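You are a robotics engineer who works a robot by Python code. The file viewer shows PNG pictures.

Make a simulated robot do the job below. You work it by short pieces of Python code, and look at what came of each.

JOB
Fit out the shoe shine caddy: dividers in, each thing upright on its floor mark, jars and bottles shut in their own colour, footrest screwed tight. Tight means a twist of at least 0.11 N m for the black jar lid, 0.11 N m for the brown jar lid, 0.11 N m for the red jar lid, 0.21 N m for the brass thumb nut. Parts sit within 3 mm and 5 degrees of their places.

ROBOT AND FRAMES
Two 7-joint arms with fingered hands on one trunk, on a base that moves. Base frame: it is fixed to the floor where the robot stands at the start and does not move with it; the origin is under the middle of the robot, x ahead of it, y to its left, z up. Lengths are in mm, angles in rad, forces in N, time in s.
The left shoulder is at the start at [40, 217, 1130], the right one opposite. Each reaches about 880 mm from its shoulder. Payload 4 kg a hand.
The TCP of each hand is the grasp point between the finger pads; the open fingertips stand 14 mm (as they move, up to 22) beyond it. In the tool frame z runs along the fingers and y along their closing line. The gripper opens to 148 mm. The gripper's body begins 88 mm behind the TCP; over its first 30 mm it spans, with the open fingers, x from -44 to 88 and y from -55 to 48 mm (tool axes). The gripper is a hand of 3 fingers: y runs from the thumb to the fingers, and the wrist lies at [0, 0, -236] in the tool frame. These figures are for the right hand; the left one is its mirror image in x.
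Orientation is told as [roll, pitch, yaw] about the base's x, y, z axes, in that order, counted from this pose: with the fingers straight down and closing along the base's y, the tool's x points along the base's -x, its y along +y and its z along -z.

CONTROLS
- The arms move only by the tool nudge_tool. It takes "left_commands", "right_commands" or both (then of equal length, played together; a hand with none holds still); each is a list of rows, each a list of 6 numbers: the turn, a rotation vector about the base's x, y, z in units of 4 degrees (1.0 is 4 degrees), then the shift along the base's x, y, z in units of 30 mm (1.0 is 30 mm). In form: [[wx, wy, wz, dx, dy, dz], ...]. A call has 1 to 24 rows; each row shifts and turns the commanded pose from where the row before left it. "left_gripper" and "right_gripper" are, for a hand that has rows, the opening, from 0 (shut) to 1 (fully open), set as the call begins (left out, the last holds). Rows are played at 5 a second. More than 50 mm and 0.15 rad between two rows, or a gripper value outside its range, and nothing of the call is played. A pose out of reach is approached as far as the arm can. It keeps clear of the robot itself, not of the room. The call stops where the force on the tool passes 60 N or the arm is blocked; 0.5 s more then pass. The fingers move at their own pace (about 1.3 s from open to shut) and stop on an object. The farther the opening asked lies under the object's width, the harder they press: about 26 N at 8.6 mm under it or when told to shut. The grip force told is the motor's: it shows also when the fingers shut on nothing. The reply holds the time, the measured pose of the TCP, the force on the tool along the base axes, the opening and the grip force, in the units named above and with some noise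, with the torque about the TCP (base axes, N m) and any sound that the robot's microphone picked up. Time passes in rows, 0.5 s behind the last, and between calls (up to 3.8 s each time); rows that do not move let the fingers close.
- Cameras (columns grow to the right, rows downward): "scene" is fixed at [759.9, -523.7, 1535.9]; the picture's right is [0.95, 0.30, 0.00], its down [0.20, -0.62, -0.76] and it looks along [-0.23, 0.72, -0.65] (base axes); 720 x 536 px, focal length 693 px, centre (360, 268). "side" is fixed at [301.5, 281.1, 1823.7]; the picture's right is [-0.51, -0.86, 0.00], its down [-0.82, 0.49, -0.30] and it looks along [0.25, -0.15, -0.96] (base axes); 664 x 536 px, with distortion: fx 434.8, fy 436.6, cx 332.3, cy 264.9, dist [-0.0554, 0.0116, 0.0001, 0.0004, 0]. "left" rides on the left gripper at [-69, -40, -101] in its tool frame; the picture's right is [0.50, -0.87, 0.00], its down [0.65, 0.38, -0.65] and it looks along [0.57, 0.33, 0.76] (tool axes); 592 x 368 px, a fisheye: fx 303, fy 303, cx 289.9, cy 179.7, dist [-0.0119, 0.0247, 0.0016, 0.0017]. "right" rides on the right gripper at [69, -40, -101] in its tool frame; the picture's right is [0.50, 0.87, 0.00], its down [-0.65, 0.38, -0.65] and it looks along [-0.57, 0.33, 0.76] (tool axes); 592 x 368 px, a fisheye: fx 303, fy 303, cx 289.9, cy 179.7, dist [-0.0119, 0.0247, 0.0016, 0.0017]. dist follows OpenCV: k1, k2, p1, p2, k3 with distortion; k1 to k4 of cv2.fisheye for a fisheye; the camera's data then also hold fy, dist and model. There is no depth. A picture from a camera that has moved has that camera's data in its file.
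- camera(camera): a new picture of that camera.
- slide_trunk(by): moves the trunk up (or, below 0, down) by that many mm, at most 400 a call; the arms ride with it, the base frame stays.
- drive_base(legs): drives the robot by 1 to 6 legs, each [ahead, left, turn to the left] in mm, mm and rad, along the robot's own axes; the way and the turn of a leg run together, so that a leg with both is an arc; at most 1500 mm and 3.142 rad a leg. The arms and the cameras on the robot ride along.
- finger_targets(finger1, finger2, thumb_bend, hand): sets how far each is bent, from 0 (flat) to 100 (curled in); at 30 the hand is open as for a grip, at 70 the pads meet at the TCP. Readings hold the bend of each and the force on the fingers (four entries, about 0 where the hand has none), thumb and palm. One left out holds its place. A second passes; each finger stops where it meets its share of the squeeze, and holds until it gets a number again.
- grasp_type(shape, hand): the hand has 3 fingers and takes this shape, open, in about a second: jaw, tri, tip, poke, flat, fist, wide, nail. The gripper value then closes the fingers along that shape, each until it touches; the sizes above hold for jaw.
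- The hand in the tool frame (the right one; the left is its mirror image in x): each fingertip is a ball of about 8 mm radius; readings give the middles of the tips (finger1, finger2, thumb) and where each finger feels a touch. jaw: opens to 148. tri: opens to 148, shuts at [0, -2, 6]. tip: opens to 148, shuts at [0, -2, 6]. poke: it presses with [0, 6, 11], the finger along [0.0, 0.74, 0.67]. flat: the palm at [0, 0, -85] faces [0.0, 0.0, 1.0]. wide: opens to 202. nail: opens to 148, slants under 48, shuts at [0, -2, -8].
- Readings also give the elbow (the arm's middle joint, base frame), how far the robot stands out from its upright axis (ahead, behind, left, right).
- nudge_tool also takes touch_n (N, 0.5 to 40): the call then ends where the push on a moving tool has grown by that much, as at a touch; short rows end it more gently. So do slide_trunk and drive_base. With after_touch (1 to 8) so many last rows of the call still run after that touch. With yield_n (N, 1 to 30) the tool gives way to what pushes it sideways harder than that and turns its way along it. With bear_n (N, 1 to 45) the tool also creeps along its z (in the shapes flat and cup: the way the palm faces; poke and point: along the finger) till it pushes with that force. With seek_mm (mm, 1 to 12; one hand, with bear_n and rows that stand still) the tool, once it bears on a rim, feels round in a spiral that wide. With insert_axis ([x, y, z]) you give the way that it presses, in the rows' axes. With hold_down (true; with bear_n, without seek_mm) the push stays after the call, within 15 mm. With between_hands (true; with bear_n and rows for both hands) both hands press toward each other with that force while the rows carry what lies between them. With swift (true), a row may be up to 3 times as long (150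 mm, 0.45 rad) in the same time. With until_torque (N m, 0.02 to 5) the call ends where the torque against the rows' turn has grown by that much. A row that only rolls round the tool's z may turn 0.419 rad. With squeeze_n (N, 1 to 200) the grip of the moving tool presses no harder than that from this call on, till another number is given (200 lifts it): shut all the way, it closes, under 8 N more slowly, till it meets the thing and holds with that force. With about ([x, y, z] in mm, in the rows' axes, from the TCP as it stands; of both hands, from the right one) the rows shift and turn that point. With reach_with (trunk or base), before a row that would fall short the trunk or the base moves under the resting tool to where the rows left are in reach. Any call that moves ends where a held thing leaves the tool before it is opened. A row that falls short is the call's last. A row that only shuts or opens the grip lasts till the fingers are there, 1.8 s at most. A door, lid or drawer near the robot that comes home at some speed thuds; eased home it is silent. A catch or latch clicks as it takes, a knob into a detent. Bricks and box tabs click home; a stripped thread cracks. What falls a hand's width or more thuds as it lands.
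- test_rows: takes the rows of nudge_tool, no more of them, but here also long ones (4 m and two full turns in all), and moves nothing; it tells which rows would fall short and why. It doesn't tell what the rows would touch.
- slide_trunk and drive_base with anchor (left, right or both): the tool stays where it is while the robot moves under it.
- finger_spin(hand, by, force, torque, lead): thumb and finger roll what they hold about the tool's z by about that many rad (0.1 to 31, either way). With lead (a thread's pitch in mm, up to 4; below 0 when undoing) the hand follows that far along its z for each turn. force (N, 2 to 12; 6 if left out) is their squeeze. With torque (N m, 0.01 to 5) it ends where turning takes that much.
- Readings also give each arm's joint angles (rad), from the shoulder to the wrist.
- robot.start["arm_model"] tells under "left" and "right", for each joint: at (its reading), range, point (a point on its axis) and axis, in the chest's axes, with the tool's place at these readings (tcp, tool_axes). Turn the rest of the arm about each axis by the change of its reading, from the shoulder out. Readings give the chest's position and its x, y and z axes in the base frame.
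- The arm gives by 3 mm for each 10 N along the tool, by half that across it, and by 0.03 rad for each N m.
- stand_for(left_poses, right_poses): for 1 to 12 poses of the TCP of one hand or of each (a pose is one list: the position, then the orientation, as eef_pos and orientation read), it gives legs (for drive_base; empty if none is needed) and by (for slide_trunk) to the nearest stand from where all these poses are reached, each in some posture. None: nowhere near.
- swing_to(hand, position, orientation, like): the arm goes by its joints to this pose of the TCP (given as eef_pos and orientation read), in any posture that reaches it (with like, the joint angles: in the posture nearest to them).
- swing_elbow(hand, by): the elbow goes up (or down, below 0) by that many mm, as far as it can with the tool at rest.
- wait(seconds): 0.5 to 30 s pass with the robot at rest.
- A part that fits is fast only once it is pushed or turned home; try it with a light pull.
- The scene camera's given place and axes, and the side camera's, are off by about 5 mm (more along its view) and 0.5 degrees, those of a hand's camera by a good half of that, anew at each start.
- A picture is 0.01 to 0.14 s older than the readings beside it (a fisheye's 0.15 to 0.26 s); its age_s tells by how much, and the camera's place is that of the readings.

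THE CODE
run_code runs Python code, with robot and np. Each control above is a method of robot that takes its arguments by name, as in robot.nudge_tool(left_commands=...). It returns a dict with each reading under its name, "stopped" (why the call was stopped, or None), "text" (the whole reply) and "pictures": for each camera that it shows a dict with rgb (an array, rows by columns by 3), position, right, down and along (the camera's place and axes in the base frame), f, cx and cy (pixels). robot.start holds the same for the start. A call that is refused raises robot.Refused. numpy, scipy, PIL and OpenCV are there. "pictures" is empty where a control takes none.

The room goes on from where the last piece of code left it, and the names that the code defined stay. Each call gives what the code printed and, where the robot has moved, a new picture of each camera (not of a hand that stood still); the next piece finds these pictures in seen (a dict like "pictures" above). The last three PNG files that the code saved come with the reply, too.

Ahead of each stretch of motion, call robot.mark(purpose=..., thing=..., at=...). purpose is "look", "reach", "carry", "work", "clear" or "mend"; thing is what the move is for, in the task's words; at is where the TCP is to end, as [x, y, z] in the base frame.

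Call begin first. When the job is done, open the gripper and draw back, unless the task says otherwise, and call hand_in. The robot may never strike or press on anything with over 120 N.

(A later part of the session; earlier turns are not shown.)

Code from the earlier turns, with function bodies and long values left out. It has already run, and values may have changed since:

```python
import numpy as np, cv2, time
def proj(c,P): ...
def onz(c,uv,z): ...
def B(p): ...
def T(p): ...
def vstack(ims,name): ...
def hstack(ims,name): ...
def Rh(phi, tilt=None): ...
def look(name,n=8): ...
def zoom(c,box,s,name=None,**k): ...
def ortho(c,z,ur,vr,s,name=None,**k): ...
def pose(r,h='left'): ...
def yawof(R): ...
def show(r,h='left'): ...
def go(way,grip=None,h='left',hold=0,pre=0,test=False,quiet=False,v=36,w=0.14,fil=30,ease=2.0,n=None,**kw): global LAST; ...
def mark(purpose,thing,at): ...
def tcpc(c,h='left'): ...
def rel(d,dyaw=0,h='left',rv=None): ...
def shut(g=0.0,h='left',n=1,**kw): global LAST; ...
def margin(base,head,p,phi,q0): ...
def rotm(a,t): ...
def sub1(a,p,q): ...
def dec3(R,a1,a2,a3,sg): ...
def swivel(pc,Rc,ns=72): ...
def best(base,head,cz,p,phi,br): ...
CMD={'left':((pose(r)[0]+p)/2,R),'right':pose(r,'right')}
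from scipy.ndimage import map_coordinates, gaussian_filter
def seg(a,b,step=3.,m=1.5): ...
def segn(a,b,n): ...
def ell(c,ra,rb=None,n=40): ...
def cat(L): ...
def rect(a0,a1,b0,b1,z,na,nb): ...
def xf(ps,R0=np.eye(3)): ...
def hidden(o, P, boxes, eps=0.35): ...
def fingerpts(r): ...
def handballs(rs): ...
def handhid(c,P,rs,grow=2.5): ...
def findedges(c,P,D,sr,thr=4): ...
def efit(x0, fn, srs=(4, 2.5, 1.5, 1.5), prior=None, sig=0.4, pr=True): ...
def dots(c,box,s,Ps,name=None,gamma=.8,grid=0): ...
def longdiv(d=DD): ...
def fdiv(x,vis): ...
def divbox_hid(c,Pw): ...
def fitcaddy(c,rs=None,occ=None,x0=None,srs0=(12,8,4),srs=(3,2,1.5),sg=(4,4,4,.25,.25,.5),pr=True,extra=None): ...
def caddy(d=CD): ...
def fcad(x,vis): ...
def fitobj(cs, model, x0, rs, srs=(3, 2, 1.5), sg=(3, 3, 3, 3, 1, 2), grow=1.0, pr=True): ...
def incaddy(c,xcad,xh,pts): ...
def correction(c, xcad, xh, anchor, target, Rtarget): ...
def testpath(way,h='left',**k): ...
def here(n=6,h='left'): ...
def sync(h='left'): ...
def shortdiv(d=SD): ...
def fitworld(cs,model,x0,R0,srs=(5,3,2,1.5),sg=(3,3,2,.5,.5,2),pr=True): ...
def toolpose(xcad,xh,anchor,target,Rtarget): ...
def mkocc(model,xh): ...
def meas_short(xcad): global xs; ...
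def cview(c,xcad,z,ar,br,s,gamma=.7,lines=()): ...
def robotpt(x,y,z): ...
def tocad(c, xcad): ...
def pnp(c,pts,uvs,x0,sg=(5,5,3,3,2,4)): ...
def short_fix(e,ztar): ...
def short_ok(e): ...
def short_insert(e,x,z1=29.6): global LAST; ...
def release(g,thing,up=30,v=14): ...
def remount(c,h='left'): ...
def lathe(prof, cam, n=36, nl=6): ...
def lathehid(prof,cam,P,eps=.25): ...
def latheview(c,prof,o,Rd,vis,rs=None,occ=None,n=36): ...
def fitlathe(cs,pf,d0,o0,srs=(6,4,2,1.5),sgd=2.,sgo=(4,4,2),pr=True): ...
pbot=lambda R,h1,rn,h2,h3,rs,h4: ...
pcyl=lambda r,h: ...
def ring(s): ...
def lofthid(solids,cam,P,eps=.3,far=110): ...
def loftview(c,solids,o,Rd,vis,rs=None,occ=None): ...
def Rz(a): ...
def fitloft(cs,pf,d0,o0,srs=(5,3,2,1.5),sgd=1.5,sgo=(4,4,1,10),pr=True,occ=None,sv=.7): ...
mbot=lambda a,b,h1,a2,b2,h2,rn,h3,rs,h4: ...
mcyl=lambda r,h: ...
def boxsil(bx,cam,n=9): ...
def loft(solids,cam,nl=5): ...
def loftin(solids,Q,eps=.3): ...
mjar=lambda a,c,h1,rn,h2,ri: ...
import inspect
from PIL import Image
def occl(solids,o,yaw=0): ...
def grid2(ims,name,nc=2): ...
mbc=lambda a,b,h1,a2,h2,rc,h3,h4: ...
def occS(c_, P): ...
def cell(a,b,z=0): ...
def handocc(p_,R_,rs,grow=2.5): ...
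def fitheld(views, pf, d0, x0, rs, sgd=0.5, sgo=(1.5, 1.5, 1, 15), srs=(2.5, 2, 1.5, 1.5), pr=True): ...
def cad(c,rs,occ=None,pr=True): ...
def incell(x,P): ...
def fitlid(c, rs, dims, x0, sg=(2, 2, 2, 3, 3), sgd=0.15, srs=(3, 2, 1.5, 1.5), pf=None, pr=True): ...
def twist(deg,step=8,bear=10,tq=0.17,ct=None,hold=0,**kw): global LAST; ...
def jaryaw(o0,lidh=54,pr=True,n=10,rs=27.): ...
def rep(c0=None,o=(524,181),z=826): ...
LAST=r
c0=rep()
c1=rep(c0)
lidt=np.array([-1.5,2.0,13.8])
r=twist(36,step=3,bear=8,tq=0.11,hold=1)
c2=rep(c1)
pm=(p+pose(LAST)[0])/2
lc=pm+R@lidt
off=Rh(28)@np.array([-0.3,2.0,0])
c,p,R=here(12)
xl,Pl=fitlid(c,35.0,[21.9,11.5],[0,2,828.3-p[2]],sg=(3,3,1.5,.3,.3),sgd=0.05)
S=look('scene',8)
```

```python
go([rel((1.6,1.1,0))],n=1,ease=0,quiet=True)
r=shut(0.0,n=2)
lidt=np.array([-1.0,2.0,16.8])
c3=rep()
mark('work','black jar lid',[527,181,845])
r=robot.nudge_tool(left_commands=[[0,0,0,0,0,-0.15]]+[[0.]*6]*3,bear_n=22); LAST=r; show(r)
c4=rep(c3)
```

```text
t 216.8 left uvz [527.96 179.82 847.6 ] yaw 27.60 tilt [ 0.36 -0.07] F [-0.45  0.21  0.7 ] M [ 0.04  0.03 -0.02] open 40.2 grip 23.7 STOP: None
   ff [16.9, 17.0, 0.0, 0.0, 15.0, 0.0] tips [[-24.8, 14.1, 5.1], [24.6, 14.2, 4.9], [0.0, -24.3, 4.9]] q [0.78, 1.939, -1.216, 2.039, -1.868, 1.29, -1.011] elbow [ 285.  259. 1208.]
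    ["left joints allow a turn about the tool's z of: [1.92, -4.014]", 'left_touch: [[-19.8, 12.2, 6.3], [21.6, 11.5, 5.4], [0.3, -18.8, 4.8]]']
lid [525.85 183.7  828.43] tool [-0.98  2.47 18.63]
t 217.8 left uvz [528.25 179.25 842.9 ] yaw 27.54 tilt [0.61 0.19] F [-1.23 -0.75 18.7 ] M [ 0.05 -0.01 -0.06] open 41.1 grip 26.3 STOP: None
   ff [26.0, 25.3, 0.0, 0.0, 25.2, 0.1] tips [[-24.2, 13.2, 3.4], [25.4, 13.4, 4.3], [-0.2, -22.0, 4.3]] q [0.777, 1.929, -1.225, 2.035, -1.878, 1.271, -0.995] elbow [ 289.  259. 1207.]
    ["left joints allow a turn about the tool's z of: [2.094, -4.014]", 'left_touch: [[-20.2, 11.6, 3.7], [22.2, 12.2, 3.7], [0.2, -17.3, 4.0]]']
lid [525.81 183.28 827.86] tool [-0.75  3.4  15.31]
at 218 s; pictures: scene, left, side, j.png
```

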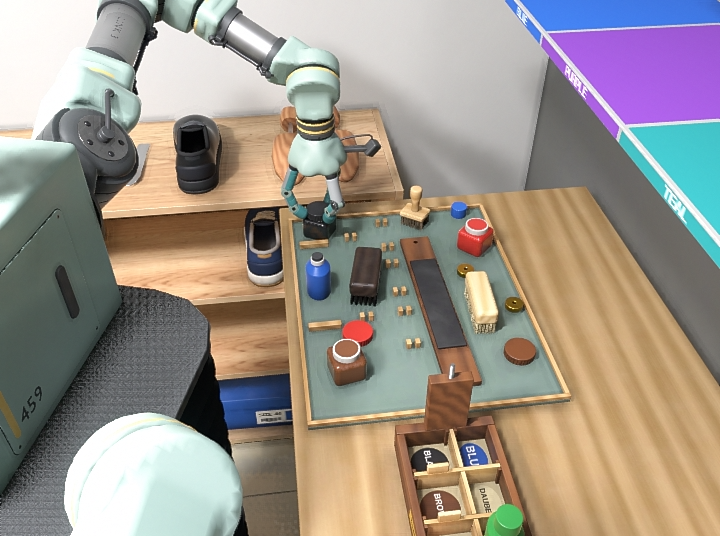

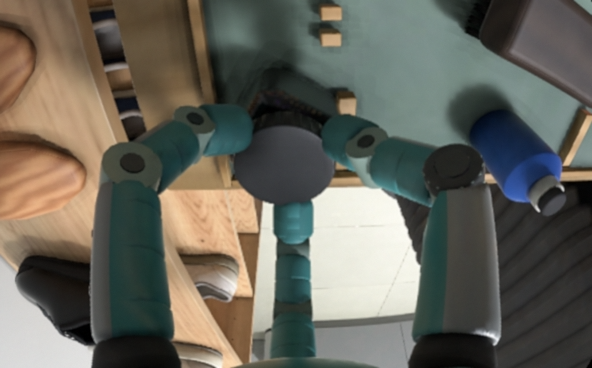

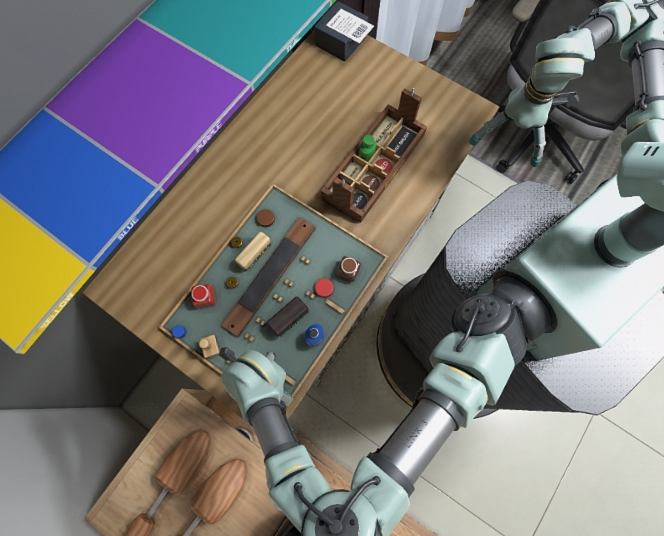

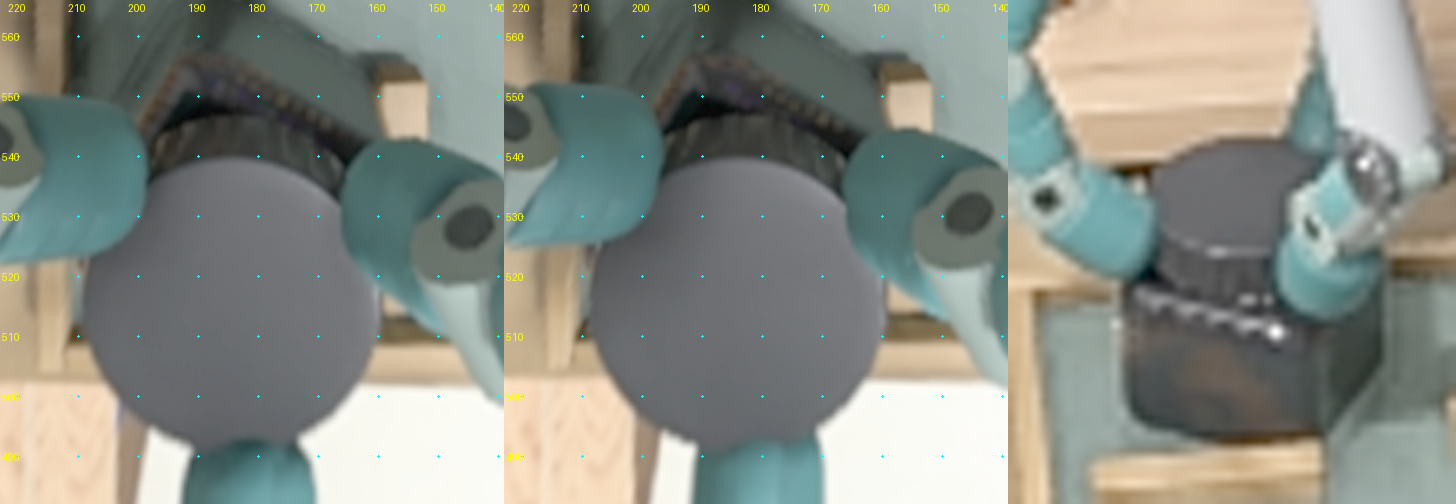

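```python
lidt=np.array([-0.7,3.2,15.3])
r=twist(16,step=2,bear=23,tq=0.26,hold=2)
c5=rep(c4)
```

```text
t 220.0 left uvz [528.16 177.63 840.6 ] yaw 12.24 tilt [0.45 0.63] F [-0.32  0.26 22.  ] M [0.07 0.21 0.06] open 41.4 grip 26.4 STOP: None
   ff [24.7, 34.9, 0.0, 0.0, 24.4, 0.0] tips [[-23.4, 13.8, 4.3], [27.7, 9.9, 4.5], [-0.2, -22.0, 4.3]] q [0.737, 1.929, -1.206, 2.037, -1.876, 1.25, -1.248] elbow [ 292.  261. 1211.]
    ["left joints allow a turn about the tool's z of: [1.745, -4.363]", 'left_touch: [[-18.6, 12.8, 3.7], [23.5, 10.1, 6.3], [-0.3, -18.1, 2.3]]']
lid [524.62 183.03 827.16] tool [ 0.2   3.01 12.77]
at 220 s; pictures: scene, left, side, j.png
```

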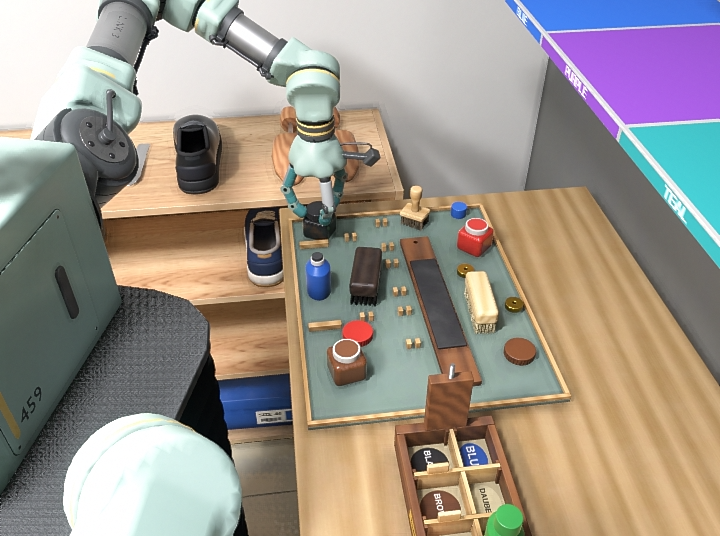

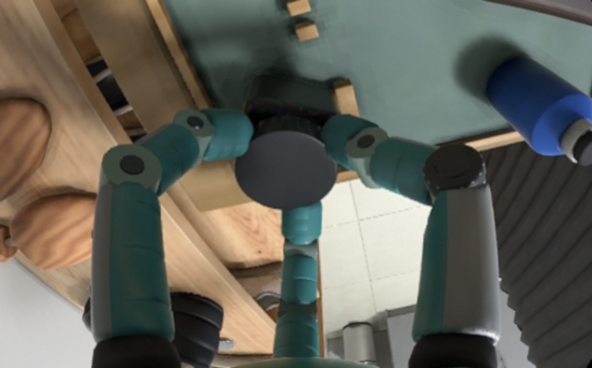

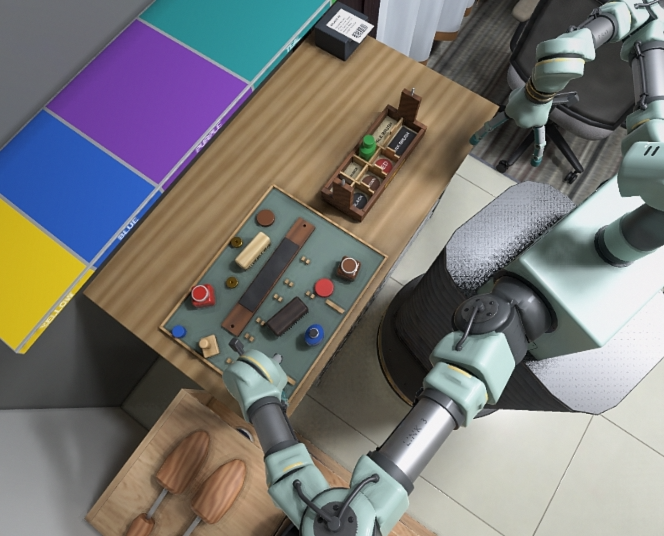

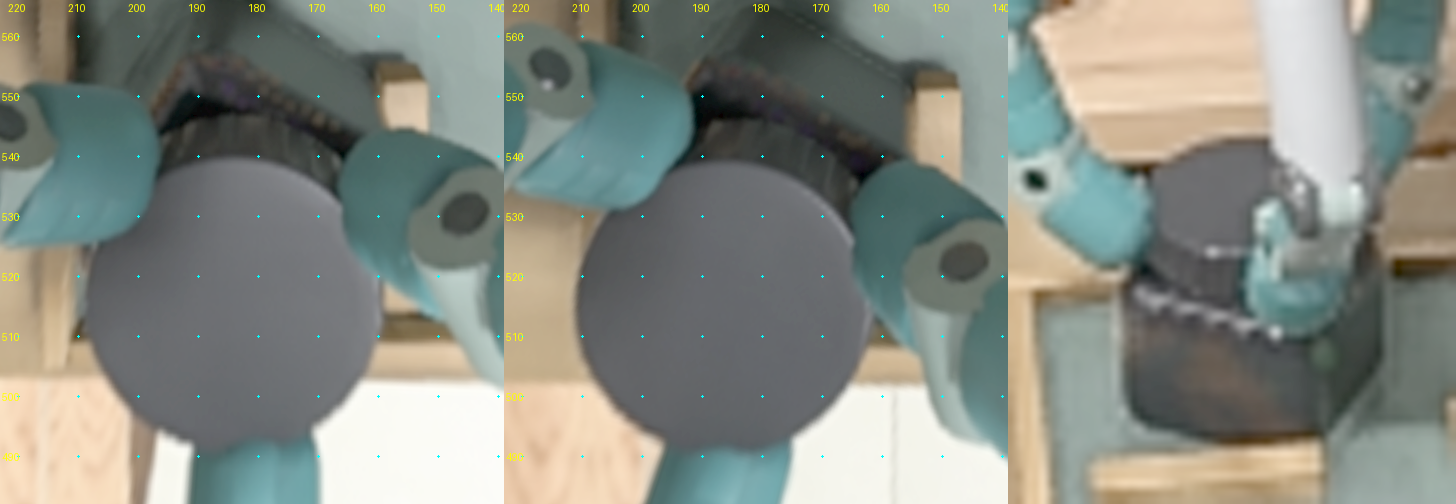

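```python
def unroll(c,rs=27.):
    p,R=tcpc(c); xl,_=fitlid(c,rs,[21.9,11.5],R@np.array([-1,2.3,14.5]),sg=(2,2,3,.3,.3),sgd=0.05,pr=False); o=p+xl[:3]
    ph=yawof(R); th=np.radians(ph-30+np.arange(-50,50,0.125)); zz=np.linspace(11.5,-1,100)
    TH,Z=np.meshgrid(th,zz); P=np.stack([o[0]+21.9*np.cos(TH),o[1]+21.9*np.sin(TH),o[2]+Z],-1)
    uv=proj(c,B(P.reshape(-1,3))).reshape(TH.shape+(2,)).astype(np.float32)
    im=cv2.remap(c['rgb'],uv[...,0],uv[...,1],cv2.INTER_CUBIC).astype(float).mean(2)
    hp=im-gaussian_filter(im,(0,40)); return ph,im,hp
rows_=[]
for nm,cc in (('c0',c0),('c1',c1),('c2',c2),('c3',c3),('c4',c4),('c5',c5)):
    ph,im,hp=unroll(cc); prof=hp[25:75,160:640].mean(0); x=np.arange(len(prof))*0.125-30
    per=np.arange(5,16,.05); A=[np.sum(prof*np.hanning(len(prof))*np.exp(-2j*np.pi*x/q)) for q in per]; k=np.argmax(np.abs(A))
    print(nm,'yaw %.1f'%ph,'period %.2f'%per[k],'amp %.0f'%abs(A[k]),'phase deg %.2f'%(-np.angle(A[k])/2/np.pi*per[k]))
    rows_.append(Image.fromarray(np.clip(128+hp*14,0,255).astype(np.uint8)).convert('RGB'))
vstack(rows_,'k.png')
```

```text
c0 yaw 38.3 period 13.20 amp 179 phase deg 1.03
c1 yaw 6.5 period 12.65 amp 178 phase deg 1.76
c2 yaw -12.5 period 12.55 amp 190 phase deg 0.82
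c3 yaw 27.6 period 7.90 amp 148 phase deg -1.72
c4 yaw 27.6 period 8.15 amp 133 phase deg -1.37
c5 yaw 12.2 period 8.65 amp 124 phase deg -4.00
at 220 s; pictures: k.png
```

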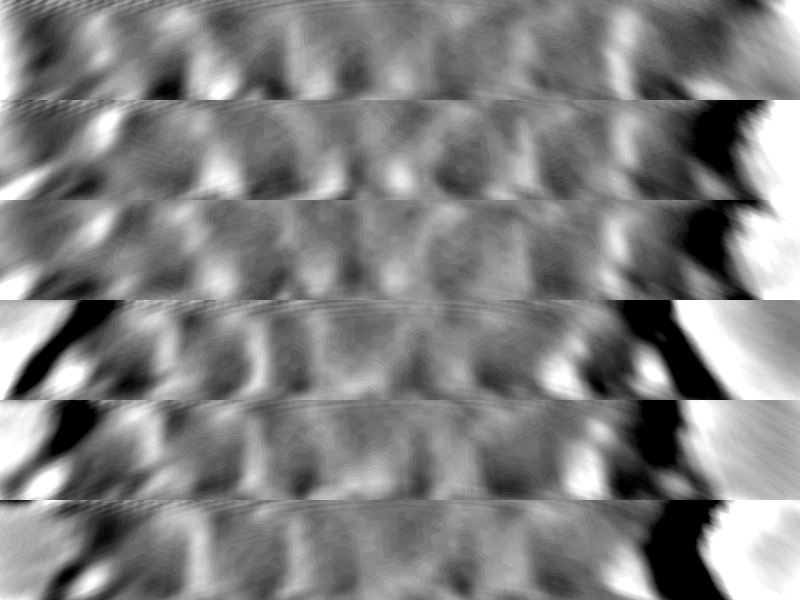

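```python
go([rel((0,0,10.5))],n=3,ease=0,hold=3)
lidt=np.array([-0.3,2.6,14])
c6=rep(c5)
ph,im,hp=unroll(c6); rows_.append(Image.fromarray(np.clip(128+hp*14,0,255).astype(np.uint8)).convert('RGB')); vstack(rows_[-3:],'k.png')
```

```text
t 221.5 left uvz [525.29 180.96 842.7 ] yaw 11.96 tilt [0.46 0.33] F [ 1.29 -1.26  2.6 ] M [ 0.01 -0.02 -0.04] open 41.0 grip 25.8 STOP: None
   ff [24.2, 25.4, 0.0, 0.0, 24.2, 0.0] tips [[-24.9, 13.4, 4.4], [26.9, 11.5, 5.2], [-0.4, -23.7, 3.7]] q [0.737, 1.939, -1.204, 2.046, -1.866, 1.248, -1.255] elbow [ 289.  255. 1212.]
    ["left joints allow a turn about the tool's z of: [1.745, -4.363]", 'left_touch: [[-18.3, 11.7, 2.9], [23.5, 9.4, 3.8], [-0.2, -18.0, 3.7]]']
lid [525.19 183.9  828.89] tool [-0.04  2.83 13.71]
at 222 s; pictures: scene, side, j.png, k.png
```

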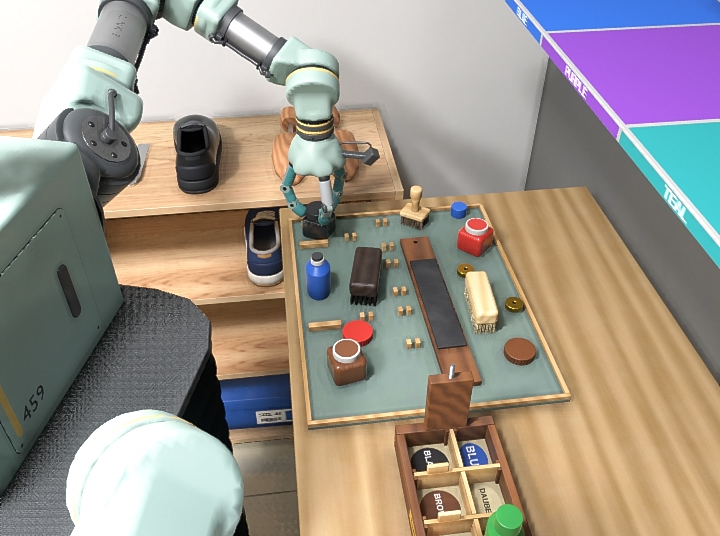

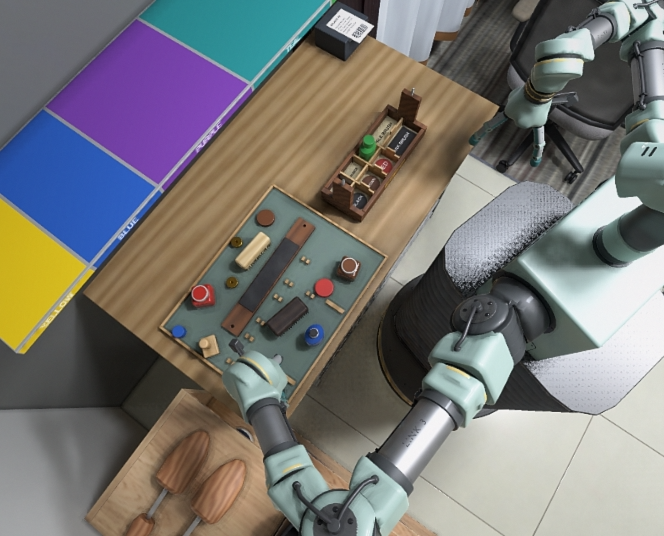

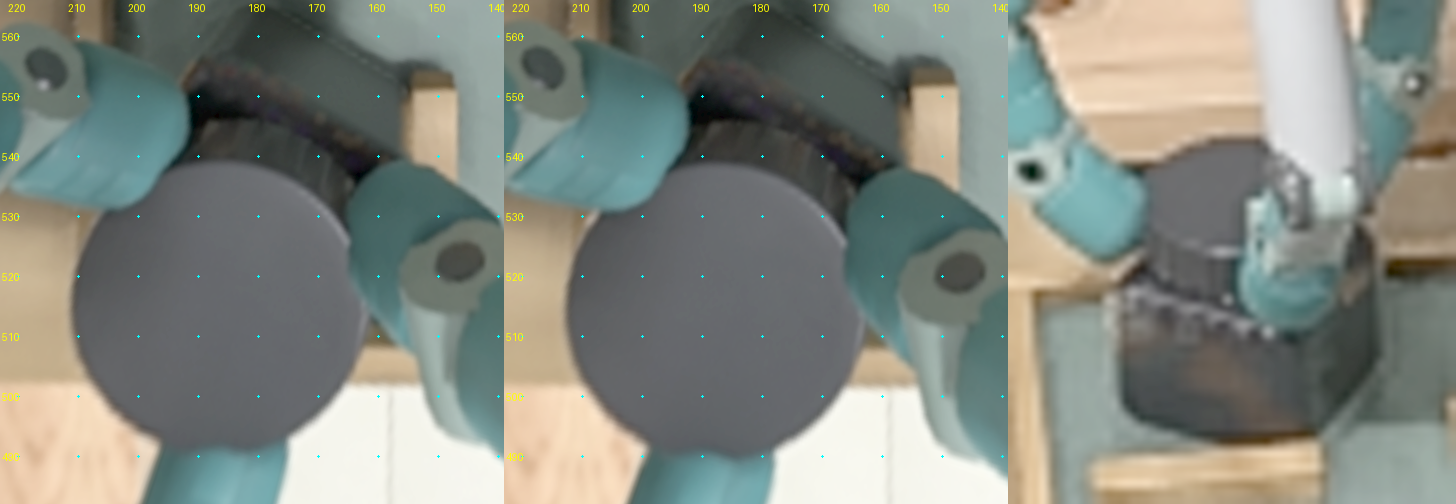

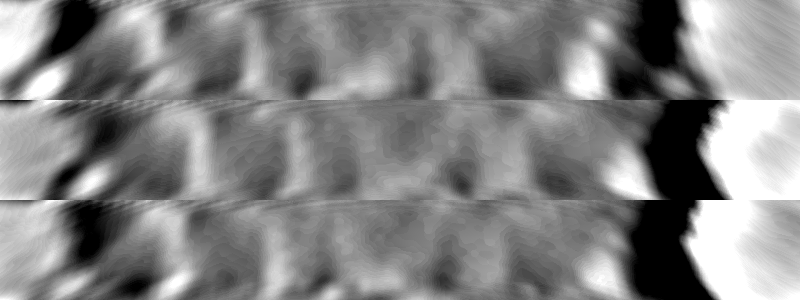

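```python
c,p,R=here(2); pm=(p+pose(LAST)[0])/2; lc=pm+R@lidt; print(lc)
CMD['left']=(pm-[0,0,1.0],R.copy())
mark('reach','black jar',[lc[0],lc[1],849])
go([rel((0,0,3))],n=1,ease=0,grip=0.36,hold=2,quiet=True)
assert LAST['left_finger_force']<3
off=Rh(36)@np.array([-0.5,2.3,0])
go([(np.r_[lc[:2]-off[:2],pm[2]+6.0],Rh(36))],hold=3,ease=1,quiet=True)
c,p,R=here(10)
xl,Pl=fitlid(c,34.0,[21.9,11.5],[0,2,828.3-p[2]],sg=(3,3,1.5,.3,.3),sgd=0.05); print('lid',p+xl[:3],'tool',R.T@xl[:3])
lt=R.T@xl[:3]; dv=R@(lt-np.array([-0.8,2.3,19.6])); print('shift',dv)
if np.linalg.norm(dv)>0.9: go([rel(np.clip(dv,-3,3))],n=1,ease=0,quiet=True)
r=shut(0.0,n=4)
lidt=np.array([-0.8,2.5,17.5])
c7=rep()
```

```text
cam tcp [525.65 181.04 842.58] yaw 11.96 tilt [0.36 0.35]
[525.31 183.69 828.66]
cam tcp [526.86 180.4  848.59] yaw 35.98 tilt [ 0.05 -0.36]
edges [65] median px 0.27
lid off [ -0.87   2.98 -19.68] tilt rv [-0.05 -0.84] dims [21.89 11.52] sd [0.32 0.08 0.38 0.25 0.25]
lid [525.99 183.38 828.91] tool [-1.11  3.03 19.66]
shift [-0.18  0.77 -0.06]
t 226.2 left uvz [524.6  184.92 853.5 ] yaw 36.08 tilt [-0.12  0.27] F [-2.09  4.28  3.6 ] M [ 0.1   0.02 -0.03] open 31.6 grip 25.1 STOP: stopped in row 4 (left hand): the held thing left the tool; the commanded pose is now the measured one
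   ff [18.4, 31.5, 0.0, 0.0, 0.0, 0.0] tips [[-22.1, 4.9, 3.1], [21.6, 3.2, 2.1], [0.0, -4.1, -4.0]] q [0.752, 1.951, -1.187, 2.033, -1.854, 1.297, -0.878] elbow [ 284.  255. 1214.]
    ["left joints allow a turn about the tool's z of: [2.094, -4.014]", 'stopped in row 4 (left hand): the held thing left the tool; the commanded pose is now the measured one', 'left_touch: [[-18.8, 7.3, 12.0], [21.4, 1.4, 9.9], -]']
lid [524.31 187.87 835.75] tool [-0.24  4.08 18.73]
at 227 s; pictures: scene, left, side, j.png
```

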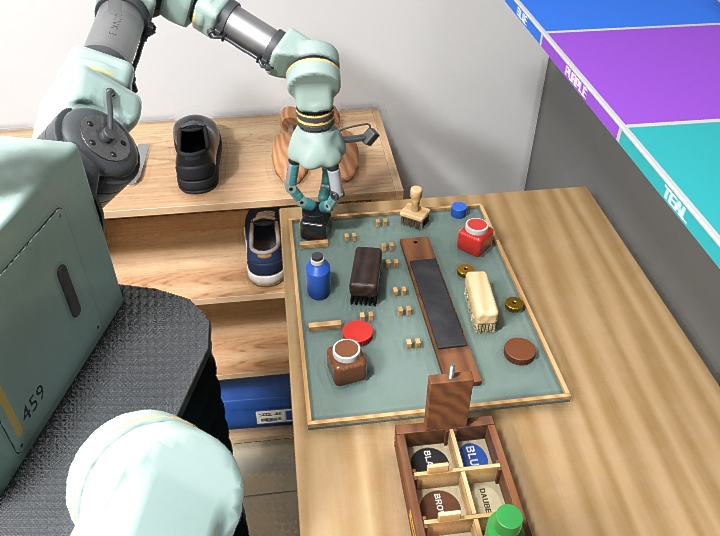

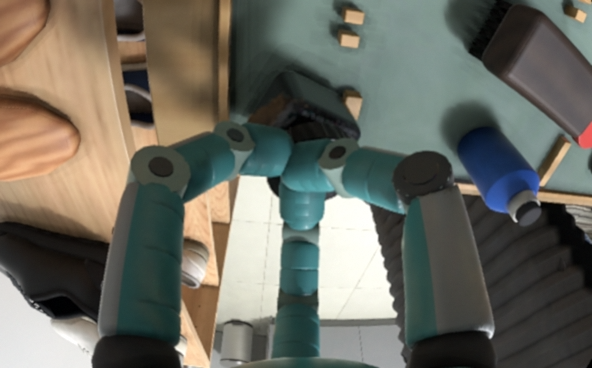

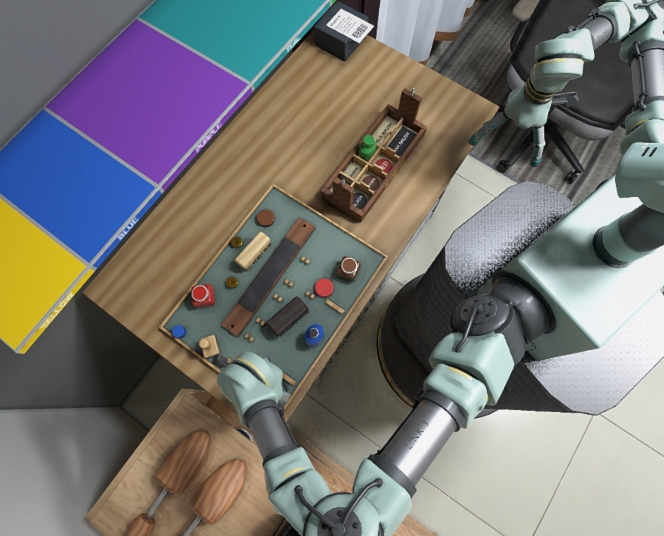

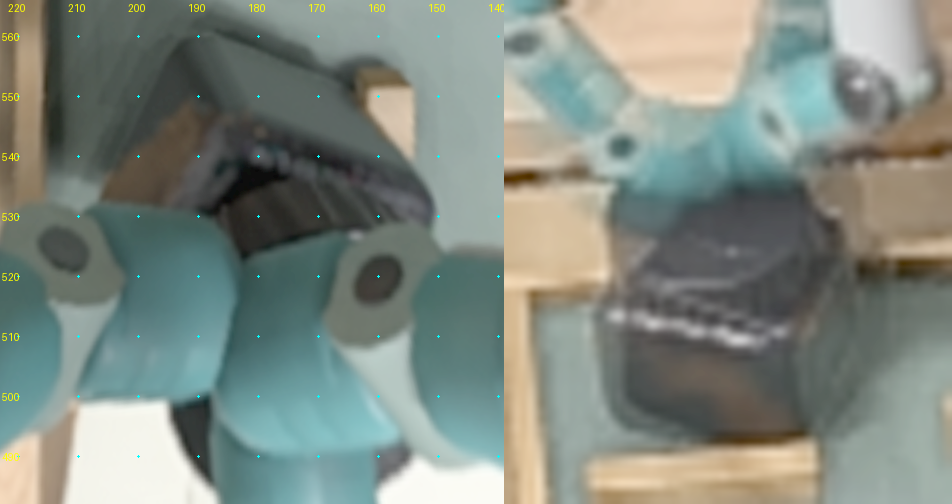

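```python
S=look('scene',8); D=look('side',6); c,p,R=here(8)
hstack([zoom(c,(200,45,380,235),4,gamma=.6,grid=0),zoom(S,(283,175,353,260),9,gamma=.6,grid=0)],'j.png')
r=robot.camera(camera='left'); print(r['text'])
```

```text
cam tcp [526.45 184.39 854.48] yaw 36.04 tilt [0.22 0.13]
taken
at 227 s; pictures: j.png
```

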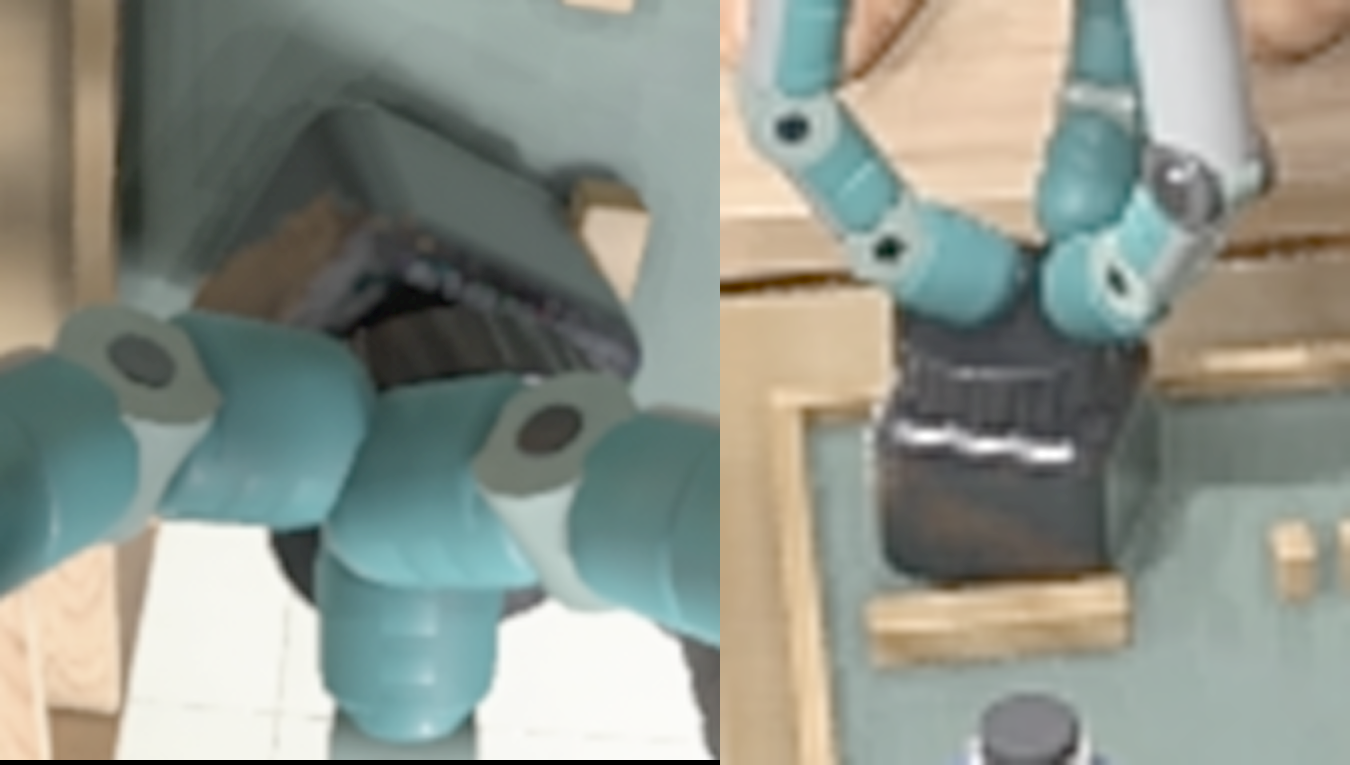

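```python
CMD['left']=(p.copy(),R.copy())
mark('mend','black jar',[520,177,846])
go([rel((-5,-5,3),8)],n=2,ease=0,grip=0.38,hold=4)
c,p,R=here(10)
xl,Pl=fitlid(c,36.0,[21.9,11.5],np.array([518,179,828.5])-p,sg=(5,5,1.5,.3,.3),sgd=0.05,srs=(8,5,3,2,1.5)); print('lid',p+xl[:3],'tool',R.T@xl[:3])
hstack([dots(c,(220,45,360,215),5,[Pl],gamma=.6),ortho(c,784.2,(480,570),(135,225),9,gamma=.55)],'j.png')
```

```text
t 228.6 left uvz [521.3  177.85 855.4 ] yaw 44.27 tilt [ 0.24 -0.08] F [-0.49 -0.1  -0.5 ] M [-0.01  0.    0.01] open 56.3 grip 0.0 STOP: None
   ff [0.0, 0.0, 0.1, 0.0, 0.1, 0.0] tips [[-31.0, 18.1, 6.0], [31.5, 18.9, 6.5], [-0.1, -36.1, 6.0]] q [0.766, 1.962, -1.196, 2.065, -1.859, 1.293, -0.714] elbow [ 280.  254. 1216.]
    ["left joints allow a turn about the tool's z of: [2.269, -3.84]"]
cam tcp [520.82 177.54 855.03] yaw 44.19 tilt [0.2  0.02]
edges [29] median px 0.34
lid off [ -1.66   4.31 -26.48] tilt rv [0.02 0.06] dims [21.9 11.5] sd [0.33 0.16 0.61 0.29 0.29]
lid [519.16 181.86 828.55] tool [-1.75  4.3  26.48]
at 229 s; pictures: scene, left, side, j.png
```

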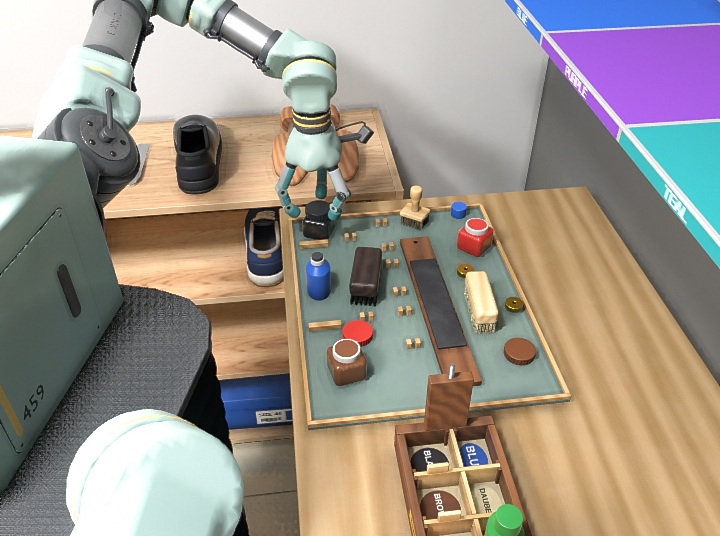

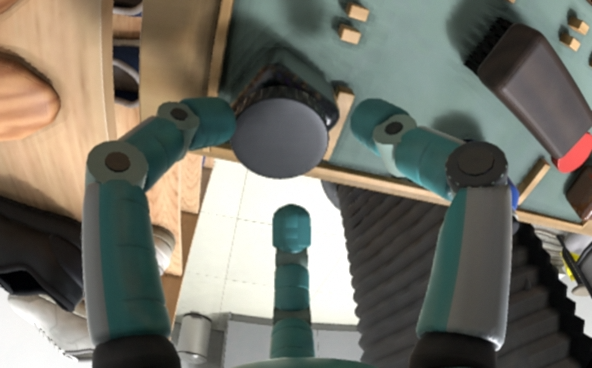

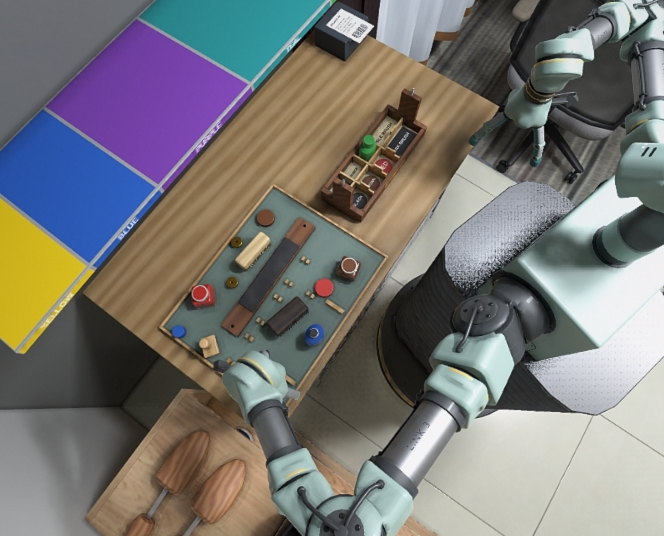

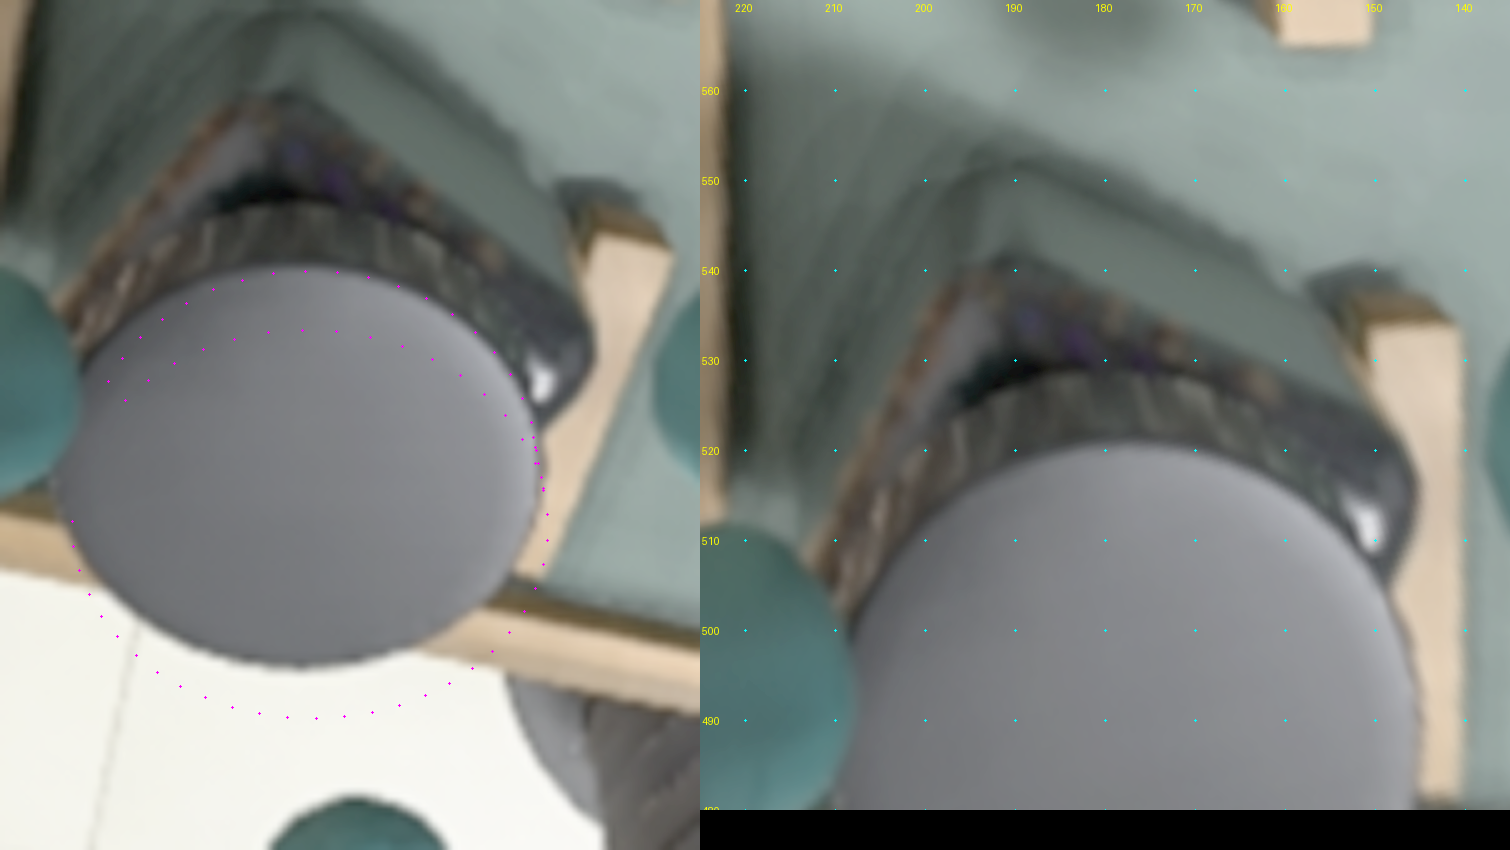

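```python
def pix2(c,px,z): return T(onz(c,px,z)) if True else None
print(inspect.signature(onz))
xl,Pl=fitlid(c,36.0,[21.9,11.5],np.array([525.5,184,828.5])-p,sg=(5,5,1.5,.3,.3),sgd=0.05,srs=(4,3,2,1.5)); print('lid',p+xl[:3],'tool',R.T@xl[:3])
dots(c,(220,45,360,215),4,[Pl],'j.png',gamma=.6)
```

```text
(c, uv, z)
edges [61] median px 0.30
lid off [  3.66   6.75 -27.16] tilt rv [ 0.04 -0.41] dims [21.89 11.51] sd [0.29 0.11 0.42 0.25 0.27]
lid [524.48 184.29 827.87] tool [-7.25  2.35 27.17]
at 229 s; pictures: j.png
```

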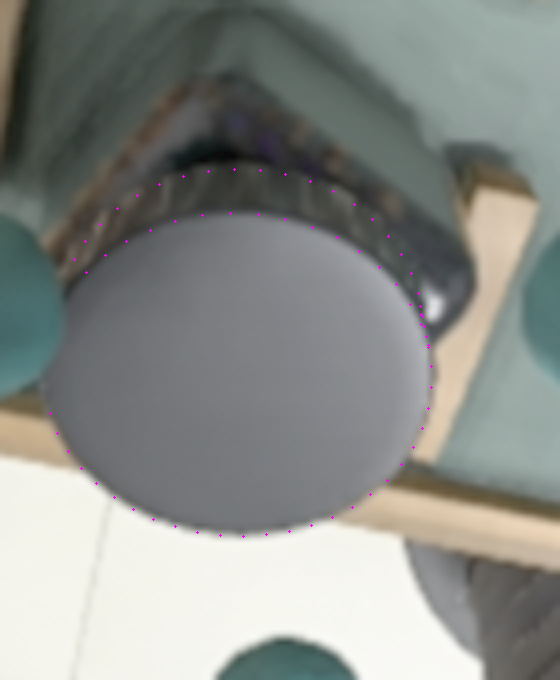

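```python
CMD['left']=((p+pose(LAST)[0])/2,R.copy())
Rn=Rh(41); dv=xl[:3]+[0,0,0.3]-Rn@np.array([-0.8,2.3,17.0]); print(dv)
p0=CMD['left'][0]
go([(p0+[dv[0],dv[1],-2],Rn),(p0+dv,Rn)],v=6,ease=0,fil=2,hold=3,quiet=True)
c,p,R=here(8)
xl,Pl=fitlid(c,36.0,[21.9,11.5],Rn@np.array([-0.8,2.3,17.0]),sg=(3,3,1.5,.3,.3),sgd=0.05); lt=R.T@xl[:3]; print('tool',lt)
if abs(lt[2]-17)>0.7: go([rel(R@(lt-np.array([-0.8,2.3,17.0])))],n=1,ease=0,quiet=True)
r=shut(0.0,n=4,squeeze_n=18)
lidt=np.array([-0.8,2.5,15.5])
c7=rep()
```

```text
[ 4.57  4.49 -9.86]
cam tcp [524.92 182.44 844.89] yaw 41.04 tilt [0.08 0.  ]
edges [72] median px 0.29
lid off [  0.41   2.11 -16.69] tilt rv [ 0.04 -0.79] dims [21.89 11.52] sd [0.27 0.07 0.34 0.25 0.23]
tool [-1.67  1.34 16.69]
t 231.6 left uvz [525.55 182.93 844.9 ] yaw 41.06 tilt [0.09 0.08] F [-0.27 -0.1  -0.8 ] M [0.01 0.02 0.02] open 39.0 grip 17.5 STOP: None
   ff [16.3, 17.0, 0.0, 0.0, 15.6, 0.0] tips [[-24.8, 14.0, 5.7], [24.5, 12.7, 6.5], [0.0, -25.1, 4.8]] q [0.754, 1.943, -1.211, 2.035, -1.857, 1.269, -0.775] elbow [ 286.  258. 1211.]
    ["left joints allow a turn about the tool's z of: [2.269, -3.84]", 'left_touch: [[-20.7, 11.5, 6.7], [20.0, 11.1, 5.7], [-0.5, -19.8, 5.1]]']
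lid [525.82 184.44 828.35] tool [-1.83  0.91 16.4 ]
at 232 s; pictures: scene, left, side, j.png
```

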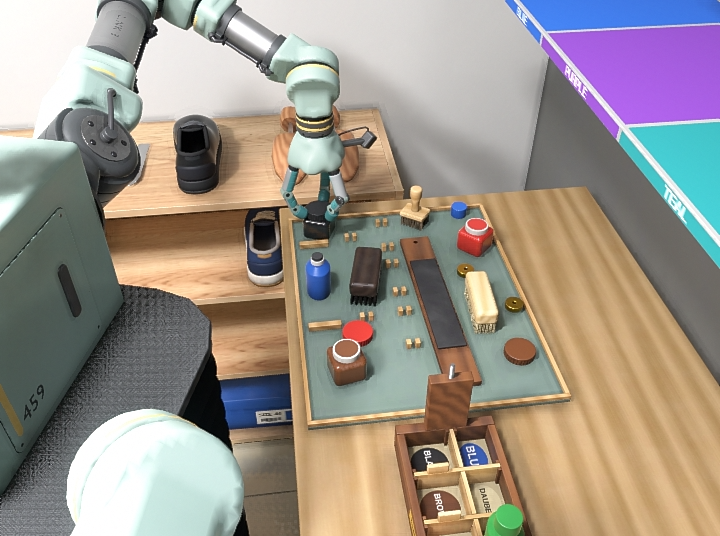

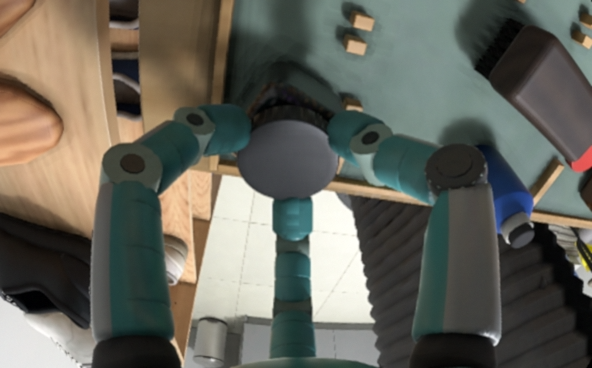

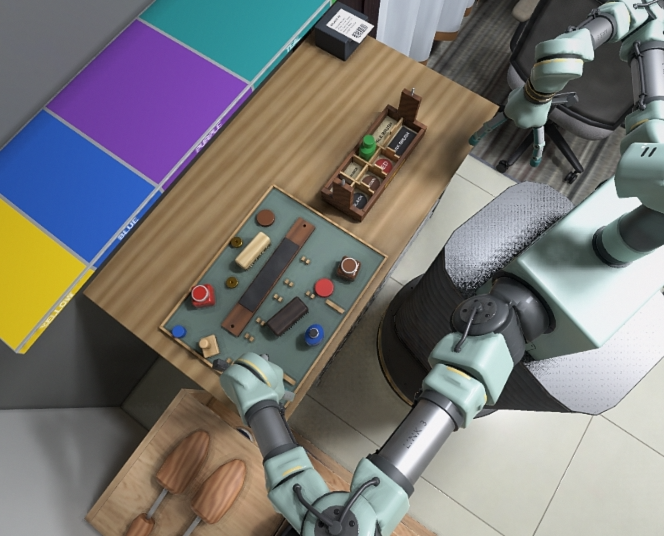

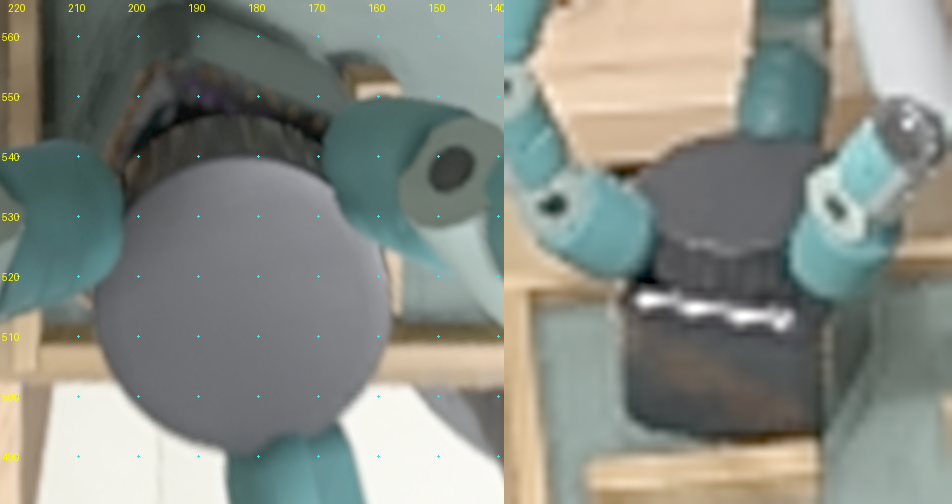

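```python
lidt=R.T@xl[:3]*0+np.array([-1.5,1.2,16.3])
tg=cell(-24.5,56.7); Rn=Rh(-25); off=Rn@lidt; tg=np.array([tg[0]-off[0],tg[1]-off[1],792.2+43.5+60.7+8])
mark('carry','black jar',tg)
go([rel((0,0.5,20))],v=8,ease=1,quiet=True,hold=2)
print(LAST['left_gripper_width'],LAST['left_finger forces'])
c7=rep()
assert LAST['left_gripper_width']>37.5 and not LAST['stopped']
way=[([527,175,940],Rh(38)),([555,-270,948],Rh(-10)),([tg[0]-8,tg[1]+2,945],Rn),(tg,Rn)]
testpath(way)
go(way,hold=5,fil=25,v=32)
c,p,R=here(10)
Image.fromarray(c['rgb']).resize((1184,736),Image.LANCZOS).save('l.png')
```

```text
39.0 [16.2, 16.9, 0.0, 0.0, 15.7, 0.1]
lid [524.65 187.05 848.4 ] tool [-1.57  1.18 16.91]
6 every row is in reach
t 239.6 left uvz [ 615.66 -370.83  905.7 ] yaw -25.29 tilt [-0.13  0.13] F [-0.34 -0.5  -1.5 ] M [-0.01  0.03 -0.02] open 38.6 grip 18.2 STOP: None
   ff [16.8, 16.7, 0.1, 0.1, 15.4, 0.0] tips [[-24.4, 15.4, 6.1], [24.5, 14.2, 4.9], [0.0, -25.1, 4.8]] q [1.452, 0.389, -1.37, 1.778, -2.409, 2.171, -1.098] elbow [ 608.  -94. 1097.]
    ["left joints allow a turn about the tool's z of: [2.094, -4.363]", 'left_touch: [[-21.4, 12.0, 5.8], [19.3, 11.0, 6.5], [0.1, -20.0, 5.3]]']
cam tcp [ 613.44 -370.49  903.96] yaw -25.25 tilt [-0.    0.05]
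at 240 s; pictures: scene, left, side, j.png, l.png
```

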